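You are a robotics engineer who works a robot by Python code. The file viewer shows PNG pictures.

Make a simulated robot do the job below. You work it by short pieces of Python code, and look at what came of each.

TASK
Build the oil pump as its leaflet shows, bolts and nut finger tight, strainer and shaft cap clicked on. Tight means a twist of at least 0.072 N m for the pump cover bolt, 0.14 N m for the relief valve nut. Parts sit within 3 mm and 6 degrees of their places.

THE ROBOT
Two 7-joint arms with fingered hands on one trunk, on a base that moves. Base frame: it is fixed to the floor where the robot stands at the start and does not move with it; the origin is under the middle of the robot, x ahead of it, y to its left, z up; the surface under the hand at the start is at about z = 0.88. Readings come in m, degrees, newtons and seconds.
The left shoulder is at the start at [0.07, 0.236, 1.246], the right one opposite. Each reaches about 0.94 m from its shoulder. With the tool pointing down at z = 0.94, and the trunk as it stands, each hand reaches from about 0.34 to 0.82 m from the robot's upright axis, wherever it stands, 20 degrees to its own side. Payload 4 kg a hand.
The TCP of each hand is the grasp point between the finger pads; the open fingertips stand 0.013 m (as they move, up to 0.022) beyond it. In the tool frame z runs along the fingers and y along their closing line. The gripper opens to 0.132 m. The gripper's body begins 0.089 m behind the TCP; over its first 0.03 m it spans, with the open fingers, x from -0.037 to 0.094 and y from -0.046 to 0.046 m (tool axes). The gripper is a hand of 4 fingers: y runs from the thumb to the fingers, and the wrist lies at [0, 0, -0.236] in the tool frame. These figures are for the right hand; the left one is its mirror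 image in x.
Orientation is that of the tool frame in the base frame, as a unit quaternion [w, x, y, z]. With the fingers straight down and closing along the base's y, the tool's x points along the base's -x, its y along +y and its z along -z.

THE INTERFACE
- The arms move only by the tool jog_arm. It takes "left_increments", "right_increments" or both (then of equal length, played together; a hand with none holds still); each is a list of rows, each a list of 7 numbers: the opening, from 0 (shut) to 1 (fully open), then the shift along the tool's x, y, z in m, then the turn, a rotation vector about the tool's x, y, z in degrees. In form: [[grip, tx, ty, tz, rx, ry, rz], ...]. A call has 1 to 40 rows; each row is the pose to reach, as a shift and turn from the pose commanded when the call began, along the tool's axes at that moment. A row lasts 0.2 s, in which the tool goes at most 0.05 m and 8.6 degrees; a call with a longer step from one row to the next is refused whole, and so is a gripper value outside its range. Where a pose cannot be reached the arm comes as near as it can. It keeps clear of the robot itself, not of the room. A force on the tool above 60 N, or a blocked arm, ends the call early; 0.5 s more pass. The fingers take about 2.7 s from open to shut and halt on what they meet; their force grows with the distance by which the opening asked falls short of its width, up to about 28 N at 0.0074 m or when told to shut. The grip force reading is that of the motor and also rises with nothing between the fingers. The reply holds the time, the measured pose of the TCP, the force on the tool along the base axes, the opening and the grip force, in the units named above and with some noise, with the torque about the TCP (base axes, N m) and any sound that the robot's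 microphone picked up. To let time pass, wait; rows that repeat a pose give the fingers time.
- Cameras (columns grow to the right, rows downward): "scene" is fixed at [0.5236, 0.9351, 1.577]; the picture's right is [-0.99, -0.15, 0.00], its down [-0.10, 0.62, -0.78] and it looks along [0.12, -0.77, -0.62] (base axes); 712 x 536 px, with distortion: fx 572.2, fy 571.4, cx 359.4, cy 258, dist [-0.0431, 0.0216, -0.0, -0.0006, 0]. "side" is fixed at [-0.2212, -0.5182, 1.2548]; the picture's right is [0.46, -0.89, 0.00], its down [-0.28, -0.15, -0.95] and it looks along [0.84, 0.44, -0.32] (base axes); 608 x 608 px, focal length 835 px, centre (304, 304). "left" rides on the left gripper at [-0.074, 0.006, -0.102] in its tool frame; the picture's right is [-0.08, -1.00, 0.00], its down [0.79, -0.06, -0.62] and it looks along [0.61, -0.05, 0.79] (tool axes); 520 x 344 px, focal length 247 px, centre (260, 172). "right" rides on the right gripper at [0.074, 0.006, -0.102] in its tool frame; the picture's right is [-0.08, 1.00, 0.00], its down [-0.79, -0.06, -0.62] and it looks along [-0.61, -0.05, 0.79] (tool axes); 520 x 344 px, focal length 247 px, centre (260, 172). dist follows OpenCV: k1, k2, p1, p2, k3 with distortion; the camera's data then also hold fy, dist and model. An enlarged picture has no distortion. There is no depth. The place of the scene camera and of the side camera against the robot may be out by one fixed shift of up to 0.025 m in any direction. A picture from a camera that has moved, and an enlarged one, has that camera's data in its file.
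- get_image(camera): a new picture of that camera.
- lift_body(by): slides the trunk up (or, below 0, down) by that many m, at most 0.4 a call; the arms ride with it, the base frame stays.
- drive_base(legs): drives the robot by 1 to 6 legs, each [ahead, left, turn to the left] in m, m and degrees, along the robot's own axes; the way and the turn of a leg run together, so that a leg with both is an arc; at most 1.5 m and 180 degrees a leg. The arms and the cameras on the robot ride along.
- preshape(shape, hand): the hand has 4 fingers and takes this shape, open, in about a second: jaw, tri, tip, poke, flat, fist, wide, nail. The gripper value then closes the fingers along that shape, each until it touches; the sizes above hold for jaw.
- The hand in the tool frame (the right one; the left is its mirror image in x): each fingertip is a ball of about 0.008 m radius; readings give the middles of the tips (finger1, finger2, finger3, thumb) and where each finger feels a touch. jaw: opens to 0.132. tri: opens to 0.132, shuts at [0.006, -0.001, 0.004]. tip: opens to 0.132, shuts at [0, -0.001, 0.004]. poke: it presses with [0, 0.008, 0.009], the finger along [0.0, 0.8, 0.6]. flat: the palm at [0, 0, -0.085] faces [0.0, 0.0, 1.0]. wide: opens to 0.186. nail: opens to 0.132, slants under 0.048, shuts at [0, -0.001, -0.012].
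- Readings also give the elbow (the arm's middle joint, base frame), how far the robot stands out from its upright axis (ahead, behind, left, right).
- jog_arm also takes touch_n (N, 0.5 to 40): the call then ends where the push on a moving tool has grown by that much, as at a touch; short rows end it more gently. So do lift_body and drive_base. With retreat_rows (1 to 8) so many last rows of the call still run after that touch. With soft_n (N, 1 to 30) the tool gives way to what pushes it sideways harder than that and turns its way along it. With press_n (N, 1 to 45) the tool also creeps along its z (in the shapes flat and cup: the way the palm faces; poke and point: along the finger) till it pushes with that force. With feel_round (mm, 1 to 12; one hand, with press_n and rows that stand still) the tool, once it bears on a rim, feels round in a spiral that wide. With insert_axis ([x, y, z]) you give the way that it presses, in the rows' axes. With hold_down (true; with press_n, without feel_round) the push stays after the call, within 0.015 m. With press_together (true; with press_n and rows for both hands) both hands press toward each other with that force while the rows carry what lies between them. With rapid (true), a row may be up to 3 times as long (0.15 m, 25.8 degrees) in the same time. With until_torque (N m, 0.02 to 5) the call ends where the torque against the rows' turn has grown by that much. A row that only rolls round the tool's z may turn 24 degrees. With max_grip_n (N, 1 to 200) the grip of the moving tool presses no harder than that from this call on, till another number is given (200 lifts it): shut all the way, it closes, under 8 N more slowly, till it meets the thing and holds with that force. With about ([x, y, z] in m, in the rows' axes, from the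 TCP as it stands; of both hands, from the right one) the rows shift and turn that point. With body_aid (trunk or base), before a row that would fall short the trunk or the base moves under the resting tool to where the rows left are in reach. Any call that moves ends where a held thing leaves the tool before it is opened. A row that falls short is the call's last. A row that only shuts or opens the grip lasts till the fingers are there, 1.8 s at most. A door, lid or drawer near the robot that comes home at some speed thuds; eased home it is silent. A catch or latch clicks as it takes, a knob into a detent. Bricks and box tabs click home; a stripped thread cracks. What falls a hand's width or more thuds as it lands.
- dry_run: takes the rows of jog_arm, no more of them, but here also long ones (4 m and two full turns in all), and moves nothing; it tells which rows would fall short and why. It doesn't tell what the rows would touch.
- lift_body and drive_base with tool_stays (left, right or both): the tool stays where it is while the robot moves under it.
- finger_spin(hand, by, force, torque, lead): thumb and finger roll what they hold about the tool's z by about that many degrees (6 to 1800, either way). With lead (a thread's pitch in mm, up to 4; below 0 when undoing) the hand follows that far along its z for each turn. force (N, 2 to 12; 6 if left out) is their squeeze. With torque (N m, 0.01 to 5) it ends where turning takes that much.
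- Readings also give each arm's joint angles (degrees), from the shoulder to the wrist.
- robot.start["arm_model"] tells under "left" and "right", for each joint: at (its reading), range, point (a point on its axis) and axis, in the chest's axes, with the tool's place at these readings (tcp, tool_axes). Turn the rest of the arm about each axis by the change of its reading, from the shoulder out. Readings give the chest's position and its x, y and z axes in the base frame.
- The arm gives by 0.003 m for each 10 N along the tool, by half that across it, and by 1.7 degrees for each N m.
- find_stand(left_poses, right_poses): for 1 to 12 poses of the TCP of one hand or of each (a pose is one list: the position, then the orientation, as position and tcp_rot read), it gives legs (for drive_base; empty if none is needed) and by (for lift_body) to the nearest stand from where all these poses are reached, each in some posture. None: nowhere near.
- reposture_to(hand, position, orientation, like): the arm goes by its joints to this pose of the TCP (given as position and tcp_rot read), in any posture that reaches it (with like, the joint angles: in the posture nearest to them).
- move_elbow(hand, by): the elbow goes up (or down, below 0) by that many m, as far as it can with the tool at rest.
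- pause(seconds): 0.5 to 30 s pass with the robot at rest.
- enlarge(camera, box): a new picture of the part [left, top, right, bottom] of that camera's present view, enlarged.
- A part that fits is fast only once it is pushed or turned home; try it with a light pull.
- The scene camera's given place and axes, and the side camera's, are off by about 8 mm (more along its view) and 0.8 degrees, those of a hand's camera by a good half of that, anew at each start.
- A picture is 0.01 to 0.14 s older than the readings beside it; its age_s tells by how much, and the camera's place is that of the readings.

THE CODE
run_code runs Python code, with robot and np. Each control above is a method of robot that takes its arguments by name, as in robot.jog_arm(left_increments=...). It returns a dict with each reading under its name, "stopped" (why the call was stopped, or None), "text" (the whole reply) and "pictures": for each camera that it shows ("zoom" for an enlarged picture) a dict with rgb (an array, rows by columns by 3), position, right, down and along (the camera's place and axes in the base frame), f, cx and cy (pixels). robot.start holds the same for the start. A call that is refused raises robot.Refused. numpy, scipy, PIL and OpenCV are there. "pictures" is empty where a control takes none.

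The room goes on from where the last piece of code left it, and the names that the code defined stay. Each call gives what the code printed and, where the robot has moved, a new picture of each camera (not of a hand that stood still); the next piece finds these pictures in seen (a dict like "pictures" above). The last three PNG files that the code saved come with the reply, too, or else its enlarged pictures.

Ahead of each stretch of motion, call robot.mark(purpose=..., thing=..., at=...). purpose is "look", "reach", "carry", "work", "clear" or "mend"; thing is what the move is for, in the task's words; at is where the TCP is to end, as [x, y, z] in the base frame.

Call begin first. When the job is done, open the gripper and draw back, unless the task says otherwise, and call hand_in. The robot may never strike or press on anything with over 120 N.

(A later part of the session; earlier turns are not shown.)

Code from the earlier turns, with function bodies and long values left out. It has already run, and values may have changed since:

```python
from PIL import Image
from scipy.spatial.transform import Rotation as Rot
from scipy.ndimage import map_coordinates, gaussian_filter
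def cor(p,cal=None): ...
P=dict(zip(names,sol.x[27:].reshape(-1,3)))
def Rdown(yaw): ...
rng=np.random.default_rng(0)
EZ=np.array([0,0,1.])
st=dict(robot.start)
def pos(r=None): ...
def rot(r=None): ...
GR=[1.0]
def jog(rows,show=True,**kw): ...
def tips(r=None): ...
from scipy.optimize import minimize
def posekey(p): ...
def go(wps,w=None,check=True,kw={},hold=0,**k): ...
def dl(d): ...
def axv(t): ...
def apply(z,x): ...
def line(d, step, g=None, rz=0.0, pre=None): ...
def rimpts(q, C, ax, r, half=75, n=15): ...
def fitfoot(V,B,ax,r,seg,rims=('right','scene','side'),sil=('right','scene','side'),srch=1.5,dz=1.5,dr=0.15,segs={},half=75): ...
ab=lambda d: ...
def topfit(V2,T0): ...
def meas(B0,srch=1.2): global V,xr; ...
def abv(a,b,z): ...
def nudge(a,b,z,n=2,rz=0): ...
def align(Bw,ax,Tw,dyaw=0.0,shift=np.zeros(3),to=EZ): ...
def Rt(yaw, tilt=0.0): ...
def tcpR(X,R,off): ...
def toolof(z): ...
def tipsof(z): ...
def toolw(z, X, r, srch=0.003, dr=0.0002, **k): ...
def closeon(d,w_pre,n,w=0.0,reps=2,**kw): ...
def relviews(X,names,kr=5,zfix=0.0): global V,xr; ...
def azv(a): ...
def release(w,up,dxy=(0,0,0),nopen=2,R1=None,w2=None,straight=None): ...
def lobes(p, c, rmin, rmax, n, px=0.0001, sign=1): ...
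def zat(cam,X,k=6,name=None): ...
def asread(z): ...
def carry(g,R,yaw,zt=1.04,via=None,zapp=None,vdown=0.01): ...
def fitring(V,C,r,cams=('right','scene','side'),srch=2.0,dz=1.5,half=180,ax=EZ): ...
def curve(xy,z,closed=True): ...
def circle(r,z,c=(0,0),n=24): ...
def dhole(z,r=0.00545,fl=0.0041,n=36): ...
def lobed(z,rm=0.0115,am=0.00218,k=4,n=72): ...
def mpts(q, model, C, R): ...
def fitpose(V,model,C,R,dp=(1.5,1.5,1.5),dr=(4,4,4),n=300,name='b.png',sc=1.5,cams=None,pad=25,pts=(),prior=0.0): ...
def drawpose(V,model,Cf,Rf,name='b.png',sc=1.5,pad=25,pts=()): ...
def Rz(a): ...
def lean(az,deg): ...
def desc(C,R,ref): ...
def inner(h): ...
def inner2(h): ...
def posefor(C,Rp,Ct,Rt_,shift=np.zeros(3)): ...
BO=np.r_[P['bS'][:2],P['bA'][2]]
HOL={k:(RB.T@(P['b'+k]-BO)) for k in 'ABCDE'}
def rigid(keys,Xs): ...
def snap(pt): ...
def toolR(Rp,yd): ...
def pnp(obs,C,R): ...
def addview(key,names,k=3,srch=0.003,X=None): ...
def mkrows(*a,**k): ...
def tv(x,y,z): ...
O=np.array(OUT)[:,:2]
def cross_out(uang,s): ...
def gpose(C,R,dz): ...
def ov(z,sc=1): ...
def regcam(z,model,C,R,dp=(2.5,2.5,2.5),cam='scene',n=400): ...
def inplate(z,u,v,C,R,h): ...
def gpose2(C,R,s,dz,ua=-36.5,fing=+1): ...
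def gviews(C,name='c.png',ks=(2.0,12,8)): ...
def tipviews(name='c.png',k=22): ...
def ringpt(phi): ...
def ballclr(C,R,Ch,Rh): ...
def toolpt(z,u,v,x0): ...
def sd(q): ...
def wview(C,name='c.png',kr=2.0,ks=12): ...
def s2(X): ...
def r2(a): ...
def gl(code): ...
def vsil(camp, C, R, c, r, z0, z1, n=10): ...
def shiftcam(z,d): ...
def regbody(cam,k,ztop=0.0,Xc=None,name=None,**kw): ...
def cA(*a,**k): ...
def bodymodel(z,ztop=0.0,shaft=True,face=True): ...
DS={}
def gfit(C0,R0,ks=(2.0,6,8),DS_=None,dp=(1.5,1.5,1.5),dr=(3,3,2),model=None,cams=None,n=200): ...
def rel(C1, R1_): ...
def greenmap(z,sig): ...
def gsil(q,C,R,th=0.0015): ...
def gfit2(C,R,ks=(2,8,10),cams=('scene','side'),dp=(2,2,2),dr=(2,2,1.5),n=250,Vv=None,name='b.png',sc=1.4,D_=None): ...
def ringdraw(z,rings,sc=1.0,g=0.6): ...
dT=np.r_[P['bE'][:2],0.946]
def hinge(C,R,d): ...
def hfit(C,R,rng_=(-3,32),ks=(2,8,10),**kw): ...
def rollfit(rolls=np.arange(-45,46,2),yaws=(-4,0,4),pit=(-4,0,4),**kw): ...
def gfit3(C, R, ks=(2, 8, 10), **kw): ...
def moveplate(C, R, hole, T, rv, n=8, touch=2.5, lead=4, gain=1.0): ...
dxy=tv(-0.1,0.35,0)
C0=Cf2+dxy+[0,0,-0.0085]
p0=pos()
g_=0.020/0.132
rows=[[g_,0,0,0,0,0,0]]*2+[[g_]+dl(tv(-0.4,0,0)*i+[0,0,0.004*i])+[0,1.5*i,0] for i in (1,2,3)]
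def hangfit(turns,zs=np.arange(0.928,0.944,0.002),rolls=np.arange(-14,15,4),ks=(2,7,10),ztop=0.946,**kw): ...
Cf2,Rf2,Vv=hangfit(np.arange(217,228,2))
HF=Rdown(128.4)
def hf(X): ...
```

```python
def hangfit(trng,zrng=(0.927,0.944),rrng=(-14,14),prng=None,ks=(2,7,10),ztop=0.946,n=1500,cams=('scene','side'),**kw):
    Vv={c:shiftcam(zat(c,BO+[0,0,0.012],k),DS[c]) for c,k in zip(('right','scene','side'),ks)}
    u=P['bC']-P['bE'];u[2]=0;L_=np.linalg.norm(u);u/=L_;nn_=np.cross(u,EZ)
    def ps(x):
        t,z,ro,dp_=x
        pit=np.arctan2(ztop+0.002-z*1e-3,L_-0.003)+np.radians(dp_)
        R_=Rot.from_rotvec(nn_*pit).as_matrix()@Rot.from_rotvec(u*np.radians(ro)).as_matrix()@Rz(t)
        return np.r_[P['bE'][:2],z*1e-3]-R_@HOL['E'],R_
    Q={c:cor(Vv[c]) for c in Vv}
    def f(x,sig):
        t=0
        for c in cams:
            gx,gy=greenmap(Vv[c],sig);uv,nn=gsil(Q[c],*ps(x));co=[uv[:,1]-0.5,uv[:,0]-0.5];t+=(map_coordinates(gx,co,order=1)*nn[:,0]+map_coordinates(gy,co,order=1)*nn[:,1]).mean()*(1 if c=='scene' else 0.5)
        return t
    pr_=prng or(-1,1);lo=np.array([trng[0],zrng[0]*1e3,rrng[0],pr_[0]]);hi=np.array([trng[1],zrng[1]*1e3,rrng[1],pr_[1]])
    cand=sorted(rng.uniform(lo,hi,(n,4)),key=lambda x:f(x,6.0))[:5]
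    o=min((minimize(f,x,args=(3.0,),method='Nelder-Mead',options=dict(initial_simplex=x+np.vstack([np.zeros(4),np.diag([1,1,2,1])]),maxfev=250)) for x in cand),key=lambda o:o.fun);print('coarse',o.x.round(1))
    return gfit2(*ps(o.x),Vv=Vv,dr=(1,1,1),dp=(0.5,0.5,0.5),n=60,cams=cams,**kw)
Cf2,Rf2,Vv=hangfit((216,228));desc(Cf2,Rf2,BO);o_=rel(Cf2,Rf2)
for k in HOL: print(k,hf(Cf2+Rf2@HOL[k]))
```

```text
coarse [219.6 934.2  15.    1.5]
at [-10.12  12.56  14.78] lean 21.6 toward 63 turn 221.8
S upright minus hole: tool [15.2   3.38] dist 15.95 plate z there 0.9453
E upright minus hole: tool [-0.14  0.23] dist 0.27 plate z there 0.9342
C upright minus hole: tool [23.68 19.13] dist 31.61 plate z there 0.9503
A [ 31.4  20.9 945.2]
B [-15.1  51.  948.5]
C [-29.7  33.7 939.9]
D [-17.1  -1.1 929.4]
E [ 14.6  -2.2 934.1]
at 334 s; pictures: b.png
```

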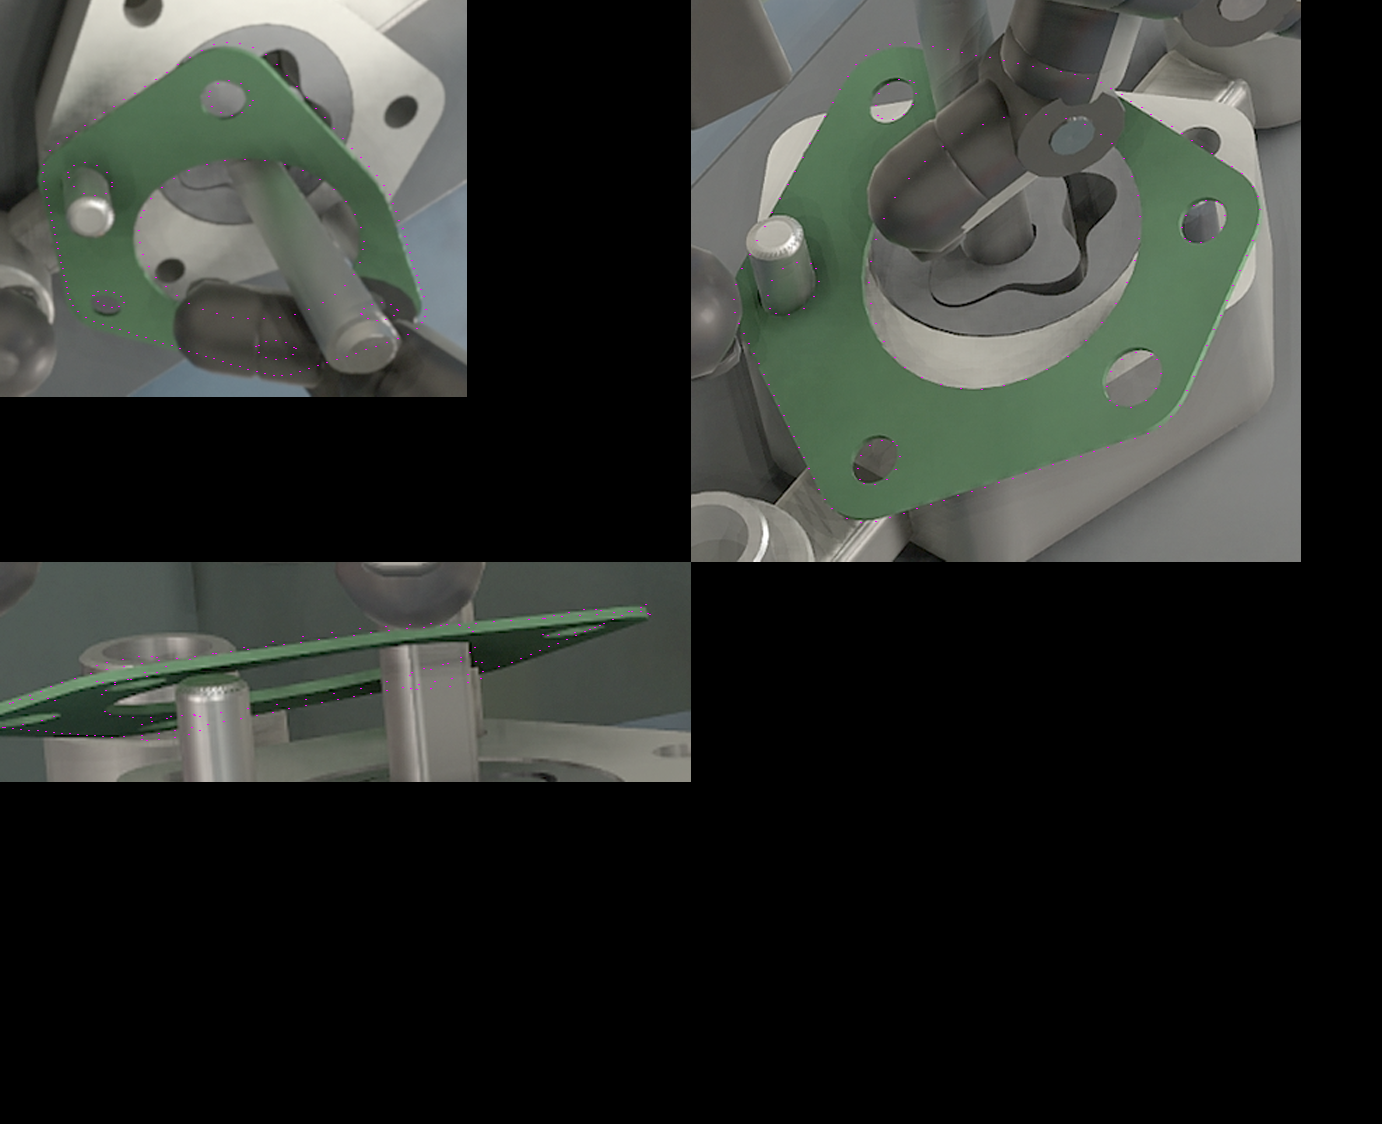

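```python
def wf(x,y,z): return np.r_[(P['bE']+HF@np.array([x-14.5,y+2,0])*1e-3)[:2],z*1e-3]
SH=HF@np.array([1.9,-0.2,0.9])*1e-3      # world minus reading
fb=rot().T@(tips()[1]-pos());print(fb*1e3)
Rp=Rt(128.4,-5.0)
def tcpb(x,y,z,R_=None): return wf(x,y,z)-SH-(Rp if R_ is None else R_)@fb
def hangpose(t,z,ro,ztop=0.946):
    u=P['bC']-P['bE'];u[2]=0;L_=np.linalg.norm(u);u/=L_;nn_=np.cross(u,EZ);pit=np.arctan2(ztop+0.002-z*1e-3,L_-0.003)
    R_=Rot.from_rotvec(nn_*pit).as_matrix()@Rot.from_rotvec(u*np.radians(ro)).as_matrix()@Rz(t)
    return np.r_[P['bE'][:2],z*1e-3]-R_@HOL['E'],R_
Od=np.vstack([O[i]+(O[(i+1)%len(O)]-O[i])*f for i in range(len(O)) for f in(0,.25,.5,.75)])
for t,z,ro in((220,934,15),(235,933,10),(245,932,5),(251,932,5),(251,931,0),(251,931,-5)):
    C_,R_=hangpose(t,z,ro);X=np.array([hf(C_+R_@np.r_[o,-0.0007]) for o in Od])
    for xb in np.arange(-55,-10,0.25):
        dd=np.linalg.norm(X-[xb,33,940.5],axis=1)
        if dd.min()<7.6: print(t,z,ro,'ball x',xb,'touch',X[dd.argmin()]);break
g0=tcpb(-50,33,940.5)
robot.mark(purpose='reach',thing='gasket',at=[float(v) for v in g0])
go([tcpb(-25,25,963),tcpb(-50,33,960),g0],R1=Rp,yaw=128.4,rspan=(0,0.6),acc=0.005,vmax=0.02,rnd=0.008)
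print([hf(t+SH) for t in tips()])
V=gviews(BO+[0,0,0.012]+tv(-25,0,0),ks=(1.6,6,9))
```

```text
[  0.1  17.9 -11.3]
220 934 15 ball x -44.0 touch [-37.6  34.3 936.8]
235 933 10 ball x -34.25 touch [-26.7  32.8 940.5]
245 932 5 ball x -27.75 touch [-20.8  31.1 942.1]
251 932 5 ball x -24.75 touch [-17.7  31.1 942.1]
251 931 0 ball x -24.0 touch [-17.5  30.9 943.4]
251 931 -5 ball x -22.75 touch [-17.3  30.5 945. ]
t 336.0 p [0.7561 0.5113 0.9307] yaw 128.3 tilt [3.76 2.76] F [0.2, 0.2, -0.3] w 0.0192 gf 0.0 | stop: None
    ["right joints allow a turn about the tool's z of: [210.0, -150.0]"]
[array([-27.3, 114.4, 931.9]), array([-50.5,  32.3, 939.6]), array([-74.1, 116.8, 933. ]), array([-49.8,  -5.2, 943.6])]
at 336 s; pictures: scene, right, side, c.png
```

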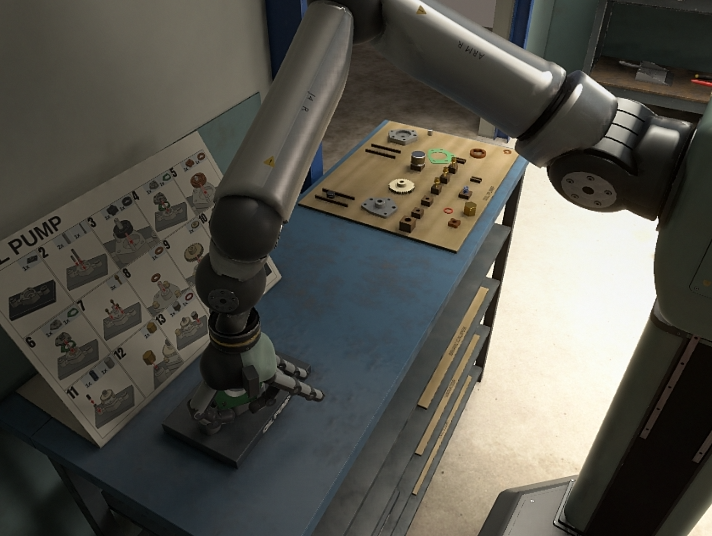

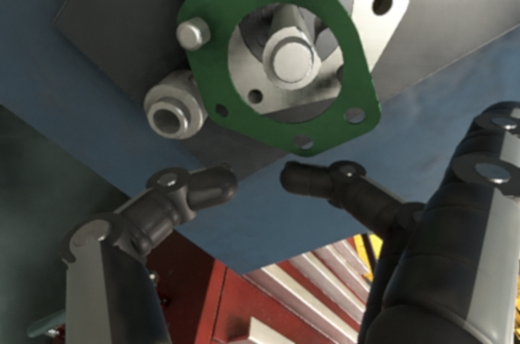

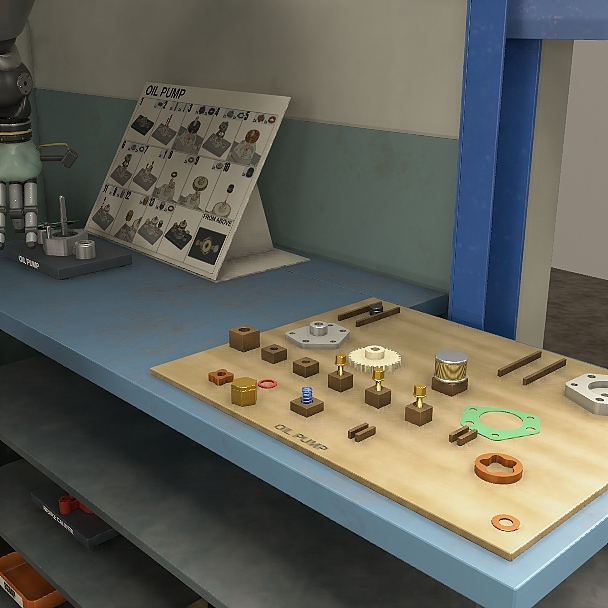

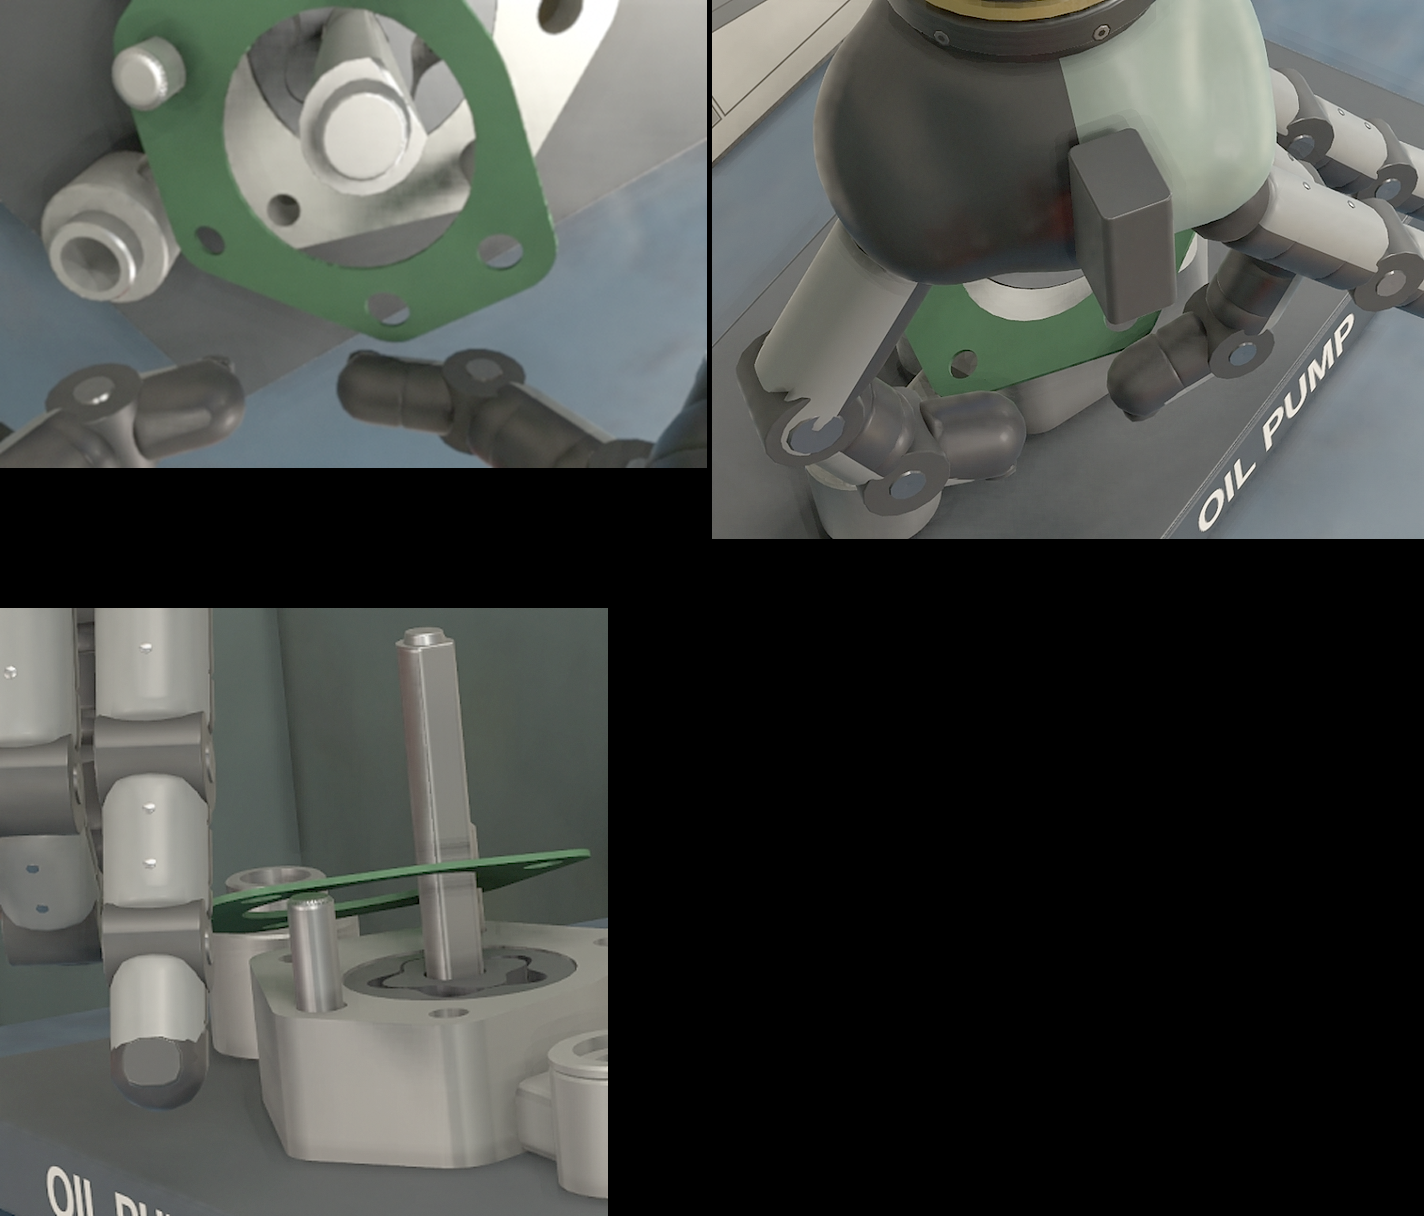

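```python
cur_=hf(tips()[1]+SH);d=wf(-28.5,32.5,940.8)-wf(*cur_)
robot.mark(purpose='work',thing='gasket',at=[float(v) for v in pos()+d])
fr=[0.1,0.2,0.28,0.36,0.44,0.52,0.6,0.68,0.76,0.83,0.89,0.94,0.98,1.0]
rows=[[GR[0]]+dl(np.r_[d[:2]*f,d[2]*max(0,f-0.5)*2])+[0,0,0] for f in fr]
r=jog(rows,touch_n=2)
print(st.get('right_touch'),[hf(t+SH) for t in tips()])
V=gviews(BO+[0,0,0.012]+tv(-10,10,0),ks=(1.8,7,10))
```

```text
t 338.6 p [0.765  0.4975 0.9336] yaw 128.3 tilt [3.81 2.61] F [0.3, 0.2, 1.2] w 0.0195 gf 0.1 | stop: stopped in row 10 (right hand): the force on the tool changed by as much as was asked; the commanded pose now lies on the row's line, as far along as the tool got
    ['right_touch: [-, [0.0052, 0.031, -0.0082], -, -]', "right joints allow a turn about the tool's z of: [210.0, -150.0]", "stopped in row 10 (right hand): the force on the tool changed by as much as was asked; the commanded pose now lies on the row's line, as far along as the tool got"]
[None, [0.0052, 0.031, -0.0082], None, None] [array([-11. , 116. , 934.9]), array([-34.2,  33.9, 942.5]), array([-57.8, 118.3, 936. ]), array([-33.5,  -3.7, 946.5])]
at 340 s; pictures: scene, right, side, c.png
```

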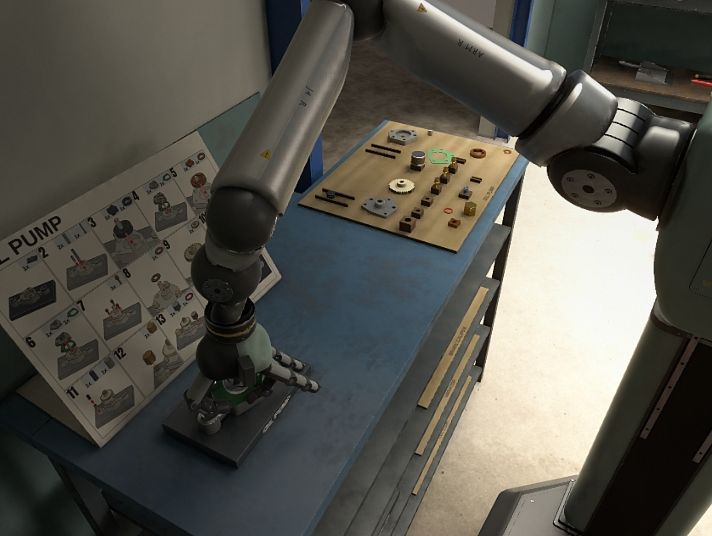

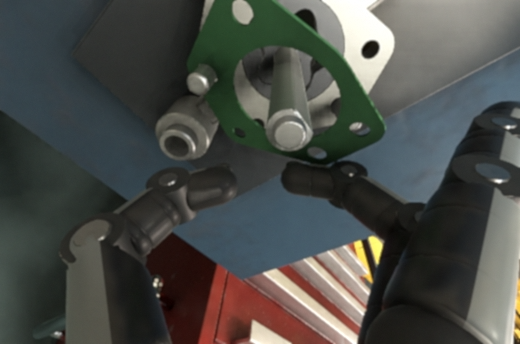

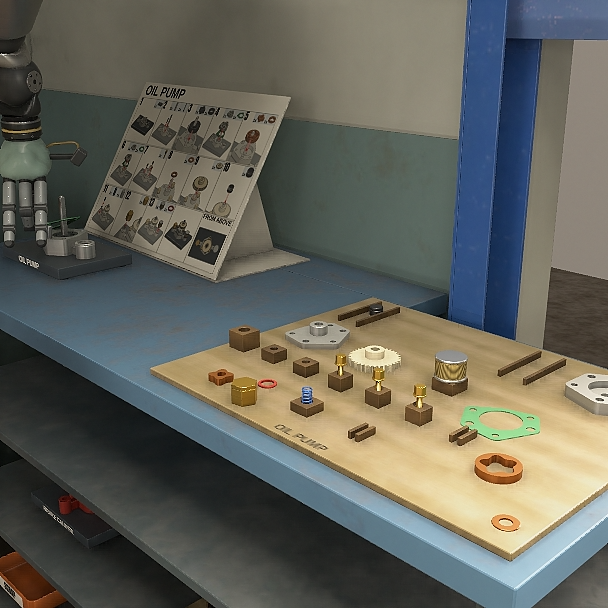

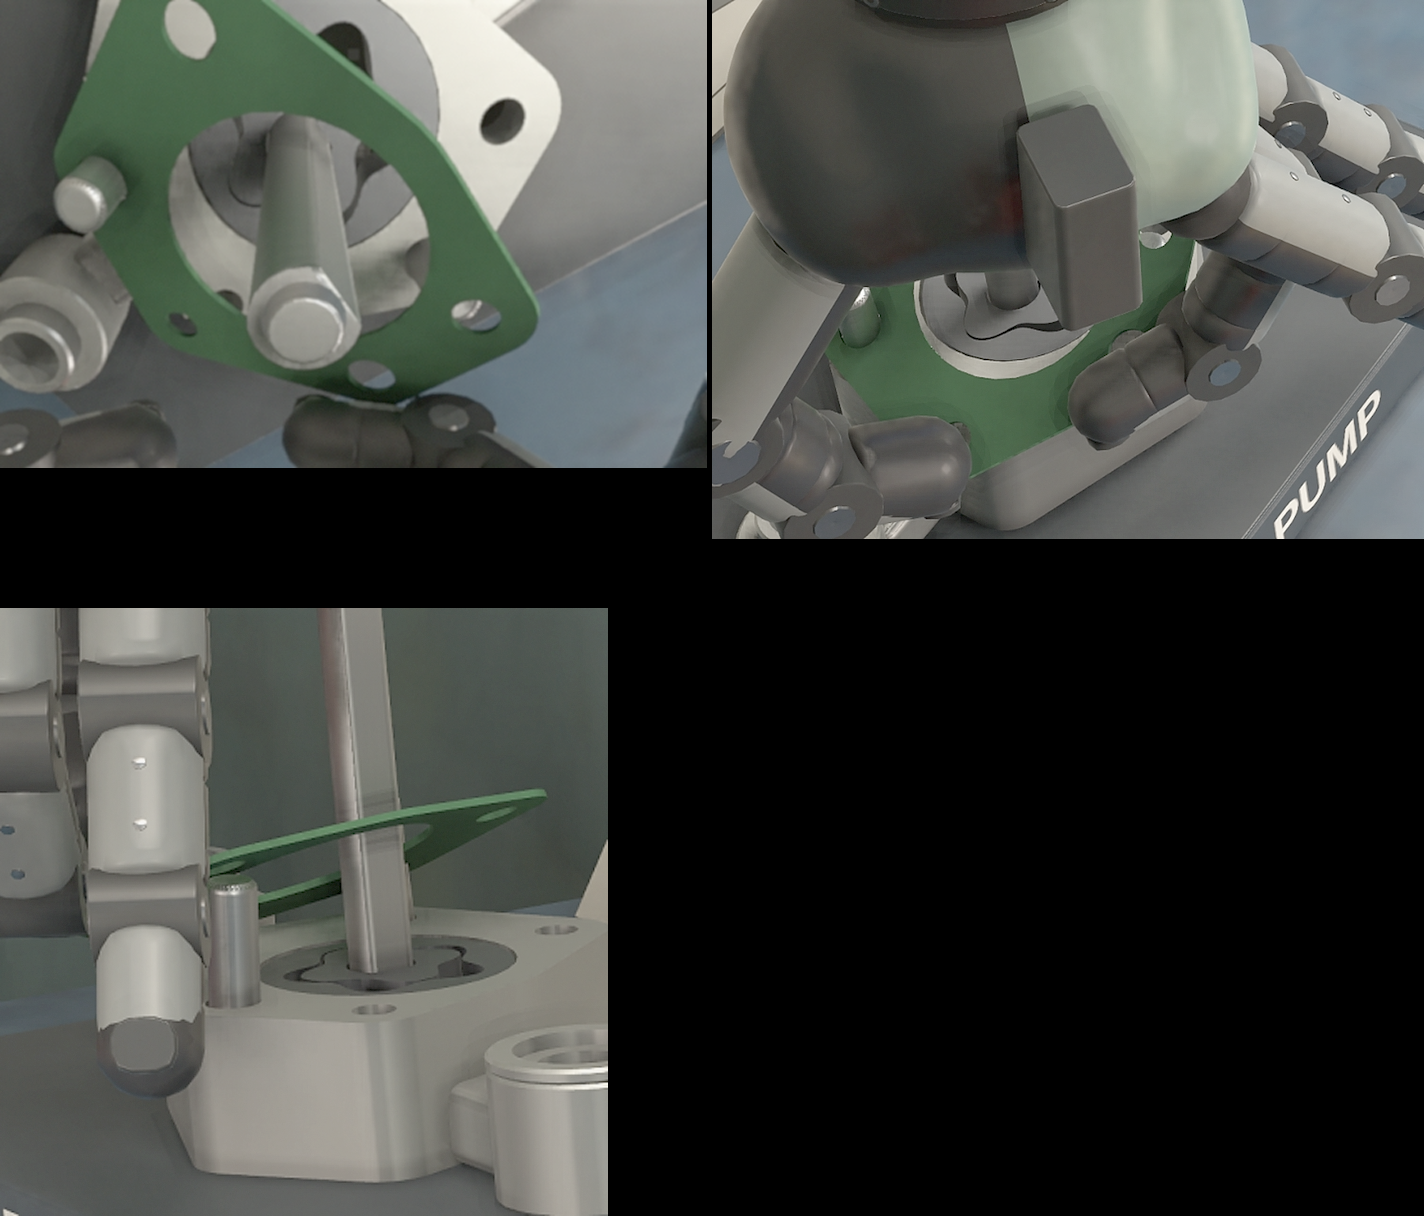

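```python
print(pos(),GR,st['right_ft_force'])
DS['right'],_,_=regbody('right',1.6)
Cf2,Rf2,Vv=hangfit((224,242),rrng=(10,32),prng=(-3,4),zrng=(0.929,0.941),ks=(1.6,7,9),cams=('scene','side','right'));desc(Cf2,Rf2,BO);o_=rel(Cf2,Rf2)
for k in HOL: print(k,hf(Cf2+Rf2@HOL[k]))
X=np.array([hf(Cf2+Rf2@np.r_[o,-0.0015]) for o in Od]);print('lowest',X[X[:,2].argmin()],'leftmost',X[X[:,0].argmin()])
```

```text
[0.765  0.4975 0.9336] [0.15151515151515152] [0.3, 0.2, 1.2]
right body seen off by [-1.58 -2.03] [-2.4  0.7  0.4]
coarse [229.  934.4  21.9   1.3]
at [-7.36  9.3  17.21] lean 26.6 toward 82 turn 233.7
S upright minus hole: tool [10.84  1.42] dist 11.80 plate z there 0.9487
E upright minus hole: tool [1.01 1.32] dist 1.91 plate z there 0.9375
C upright minus hole: tool [16.77  9.69] dist 21.93 plate z there 0.9499
A [ 33.6  15.1 950.2]
B [ -5.5  54.5 951. ]
C [-22.5  41.1 940.3]
D [-16.6   4.8 929.2]
E [ 13.5  -3.4 936.6]
lowest [-20.5  -1.1 924. ] leftmost [-29.8  41.9 936.4]
at 345 s; pictures: b.png
```

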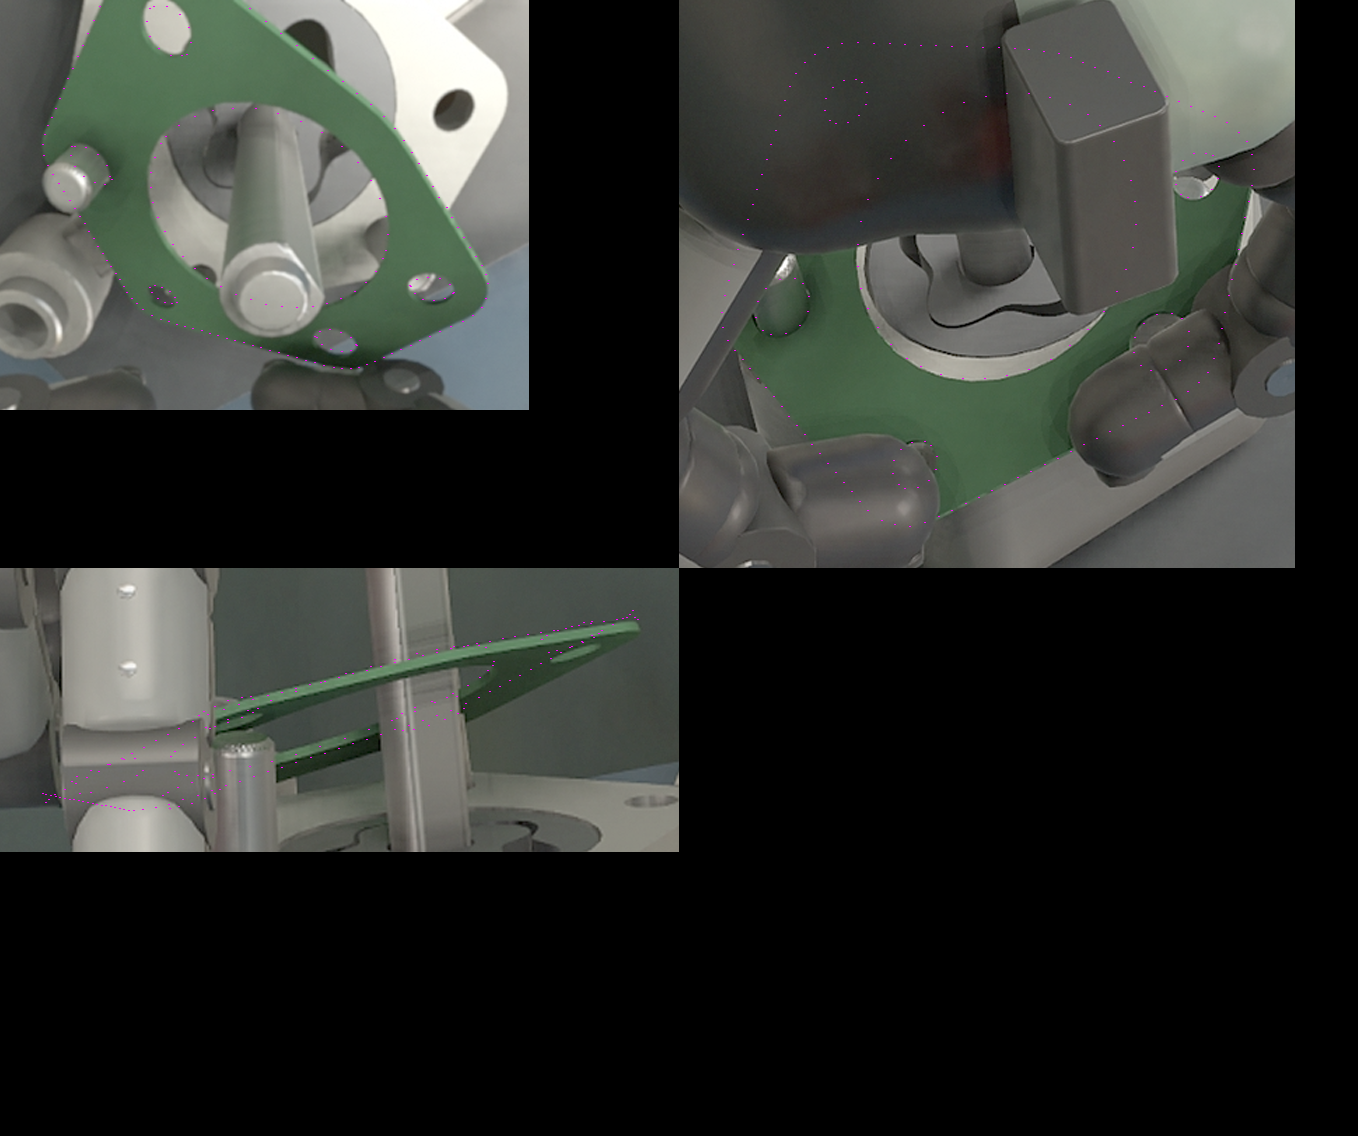

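```python
cur_=hf(tips()[1]+SH);print(cur_)
pts_=[(-37,35,941),(-40,37,938),(-40,38,935.5),(-38,38,935.3),(-36.3,38,935.6),(-34.6,38,936.3),(-33,38,937.1),(-31.5,38,938),(-30.1,38,938.9),(-28.9,38,939.7),(-27.9,38,940.4),(-27.3,38,940.8)]
robot.mark(purpose='mend',thing='gasket',at=[float(v) for v in pos()+wf(*pts_[-1])-wf(*cur_)])
rows=[[GR[0]]+dl(wf(*q_)-wf(*cur_))+[0,0,0] for q_ in pts_]
r=jog(rows,touch_n=3)
print(st.get('right_touch'),[hf(t+SH) for t in tips()])
V=gviews(BO+[0,0,0.012]+tv(-10,10,0),ks=(1.8,7,10))
```

```text
[-34.2  33.9 942.5]
t 347.9 p [0.7676 0.4927 0.9304] yaw 128.4 tilt [3.76 2.76] F [-0.9, 2.3, 0.3] w 0.0194 gf 0.1 | stop: None
    ['right_touch: [-, -, -, [0.0044, -0.0156, -0.0037]]', "right joints allow a turn about the tool's z of: [220.0, -150.0]"]
[None, None, None, [0.0044, -0.0156, -0.0037]] [array([ -5.4, 116.9, 931.6]), array([-29.2,  35.7, 937.9]), array([-52.2, 119.3, 932.7]), array([-28.1,  -2.7, 943.3])]
at 348 s; pictures: scene, right, side, c.png
```

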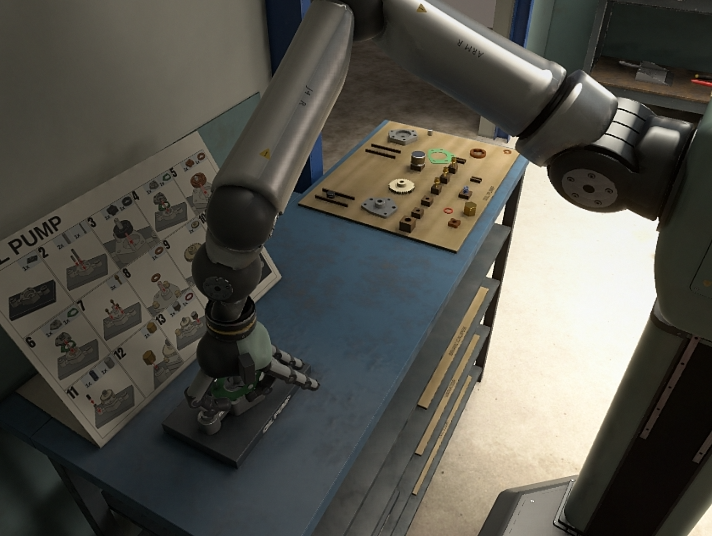

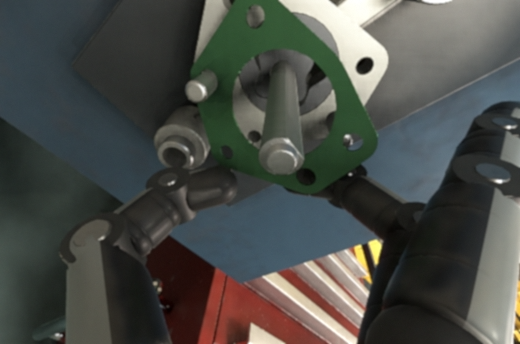

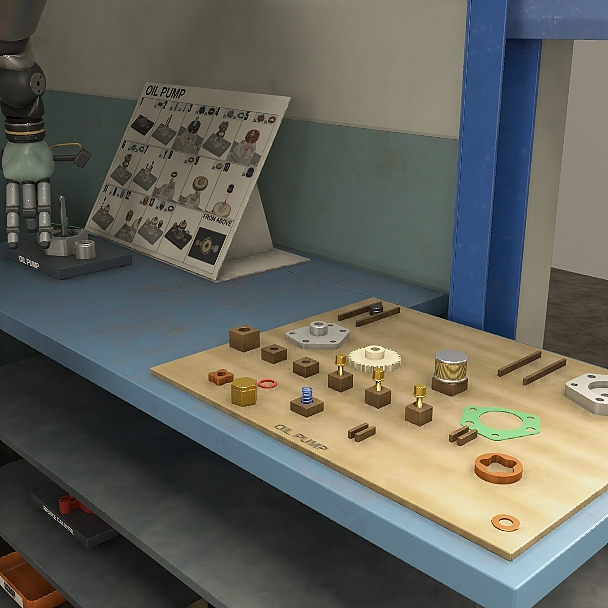

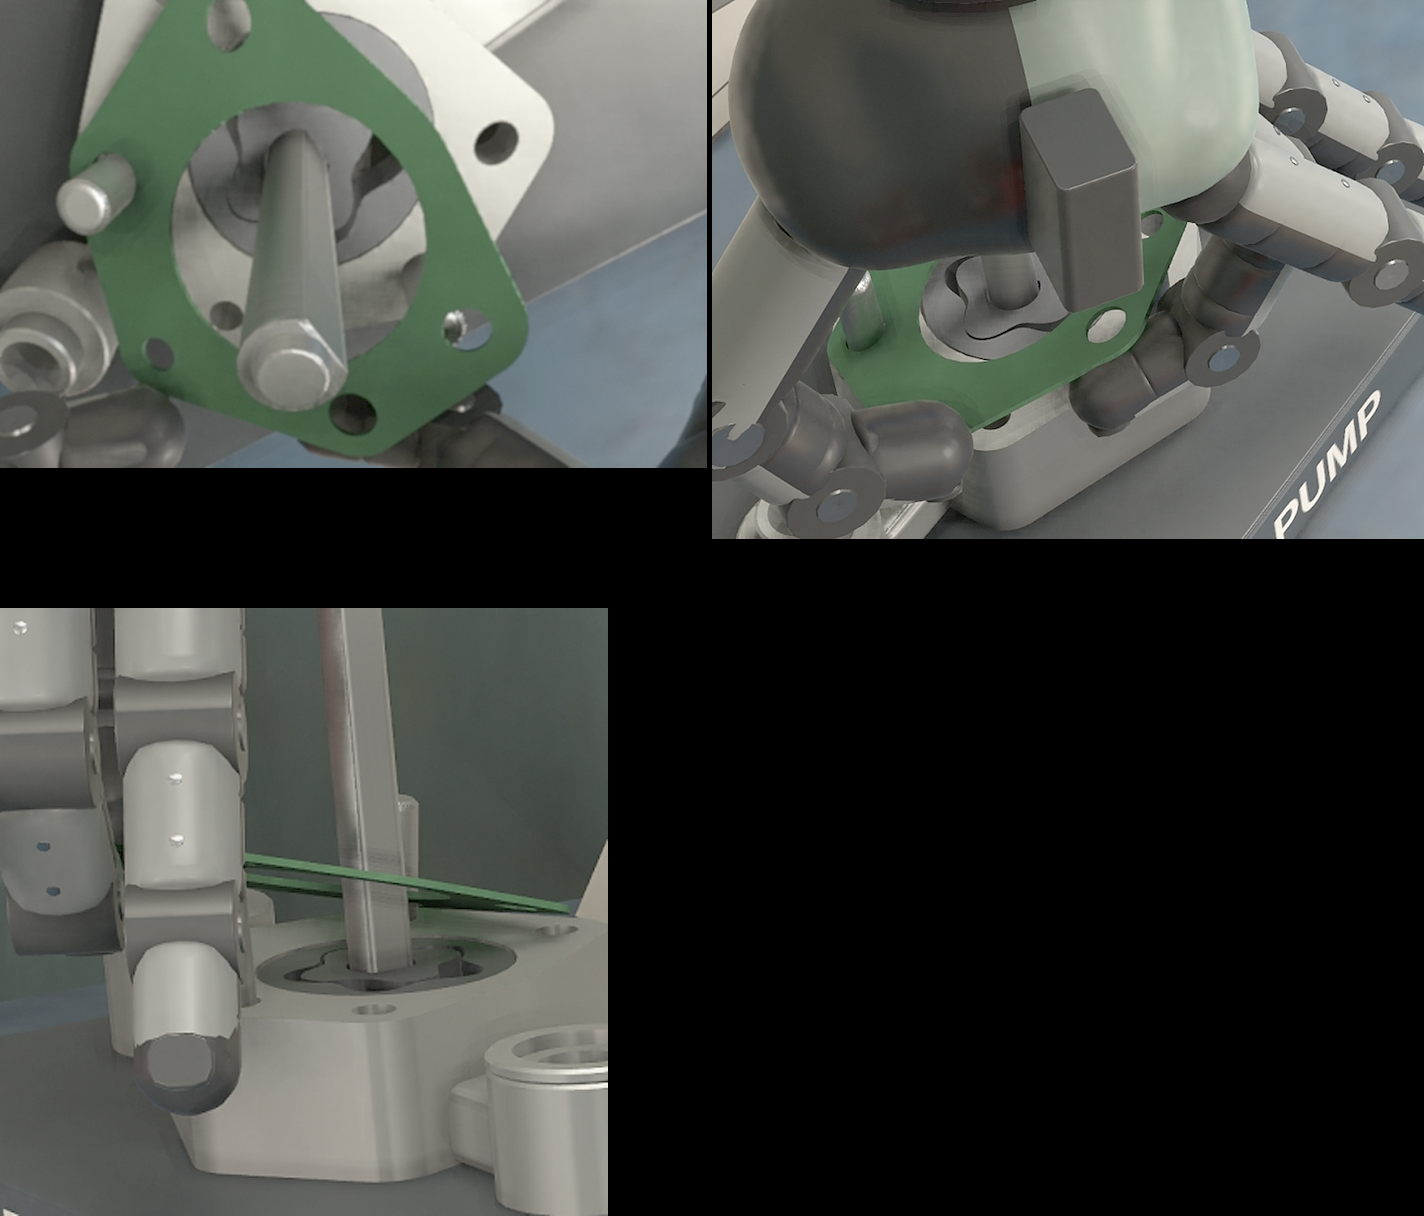

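```python
DS['right'],_,_=regbody('right',1.6)
Cf2,Rf2,Vv=hangfit((224,242),rrng=(-18,2),prng=(-2,4),zrng=(0.927,0.936),ks=(1.6,7,9),cams=('scene','side','right'));desc(Cf2,Rf2,BO);o_=rel(Cf2,Rf2)
for k in HOL: print(k,hf(Cf2+Rf2@HOL[k]))
X=np.array([hf(Cf2+Rf2@np.r_[o,-0.0015]) for o in Od]);print('lowest',X[X[:,2].argmin()],'leftmost',X[X[:,0].argmin()])
z=zat('side',BO+[0,0,0.012],14)
Image.fromarray(ringdraw(z,[(np.r_[P['bC'][:2],0.946],0.003,(0,255,255)),(dT,0.003,(0,255,255))],1.3)).save('c.png')
```

```text
right body seen off by [-1.08 -1.69] [-1.8  0.8  0.5]
coarse [231.1 929.5  -4.6   1.4]
at [-5.83  8.18 13.82] lean 19.9 toward 6 turn 229.7
S upright minus hole: tool [8.87 1.68] dist 9.10 plate z there 0.9394
E upright minus hole: tool [-0.84  0.27] dist 0.93 plate z there 0.9302
C upright minus hole: tool [15.52 14.04] dist 21.08 plate z there 0.9505
A [ 36.5  19.7 932.6]
B [ -3.5  53.7 950.7]
C [-21.3  37.4 949.1]
D [-15.8   1.3 937. ]
E [ 15.3  -2.3 929.9]
lowest [ 19.7  -8.6 925.5] leftmost [-29.6  36.5 948.8]
at 348 s; pictures: b.png, c.png
```

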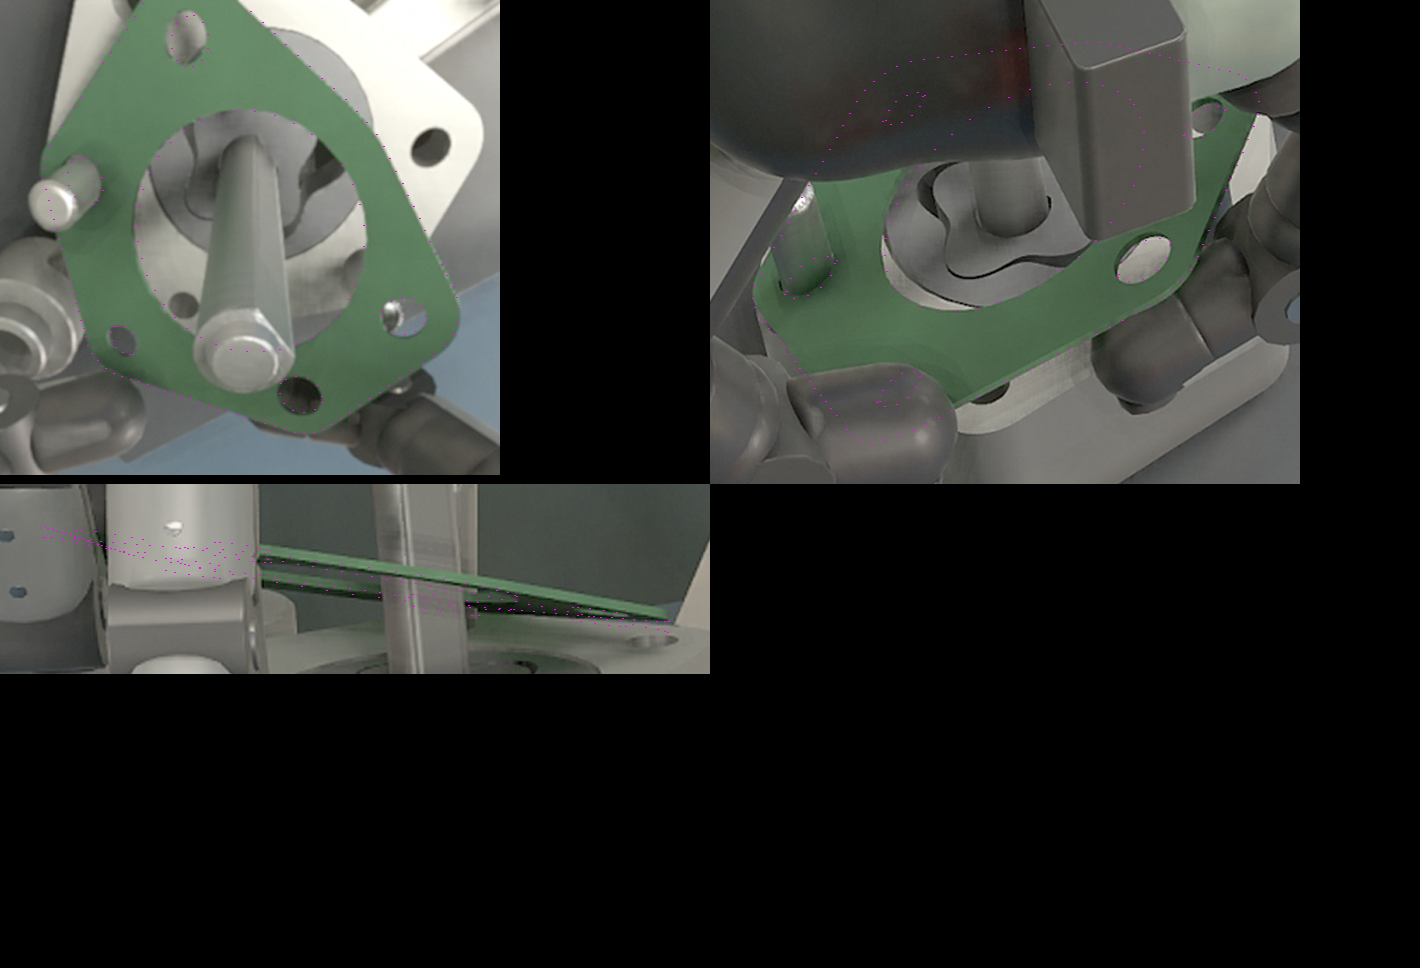

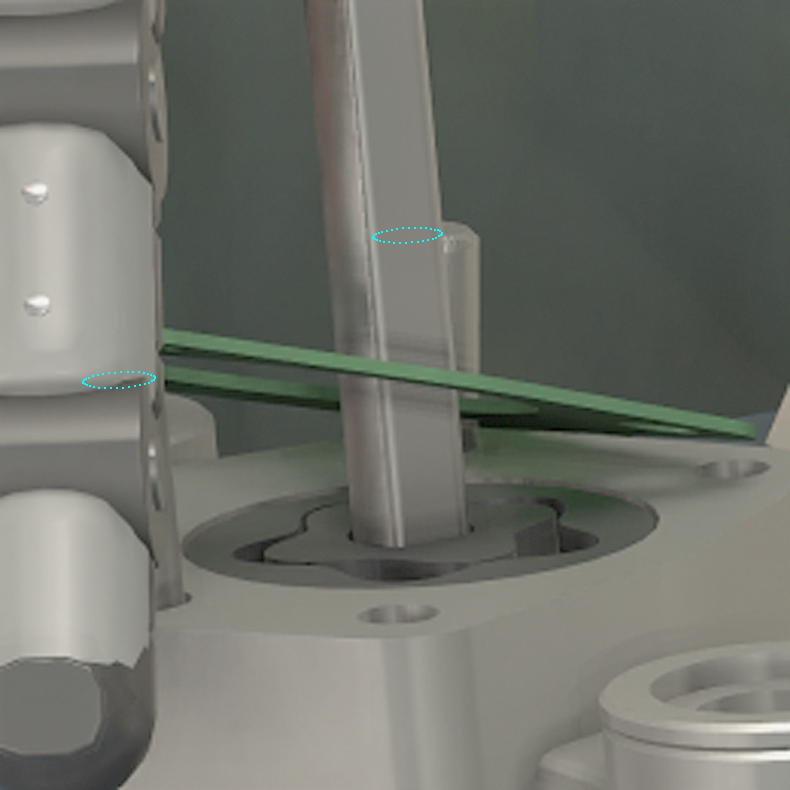

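```python
cur_=hf(tips()[1]+SH);print(cur_)
pts_=[(-33,36,938),(-38,36.5,939),(-41,37.5,943),(-41,38.5,948),(-38.5,39,948.5),(-36.3,39,948.3),(-34.3,39,948),(-32.4,39,947.6),(-30.6,39,947.2),(-29,39,946.8),(-27.6,39,946.5),(-26.6,39,946.3),(-26.2,39,946.2)]
robot.mark(purpose='mend',thing='gasket',at=[float(v) for v in pos()+wf(*pts_[-1])-wf(*cur_)])
rows=[[GR[0]]+dl(wf(*q_)-wf(*cur_))+[0,0,0] for q_ in pts_]
r=jog(rows,touch_n=3)
print(st.get('right_touch'),[hf(t+SH) for t in tips()])
V=gviews(BO+[0,0,0.012]+tv(-10,10,0),ks=(1.8,7,10))
```

```text
[-29.2  35.7 937.9]
t 351.4 p [0.767  0.4863 0.939 ] yaw 128.4 tilt [3.71 2.66] F [-1.3, 0.5, 1.6] w 0.0195 gf 0.0 | stop: None
    ['right_touch: [-, [0.0055, 0.0192, -0.0034], -, -]', "right joints allow a turn about the tool's z of: [220.0, -150.0]"]
[None, [0.0055, 0.0192, -0.0034], None, None] [array([ -0.7, 121.3, 940.4]), array([-24.5,  39.4, 947.2]), array([-47.5, 123.8, 941.5]), array([-23.5,   1.7, 951.8])]
at 352 s; pictures: scene, right, side, c.png
```

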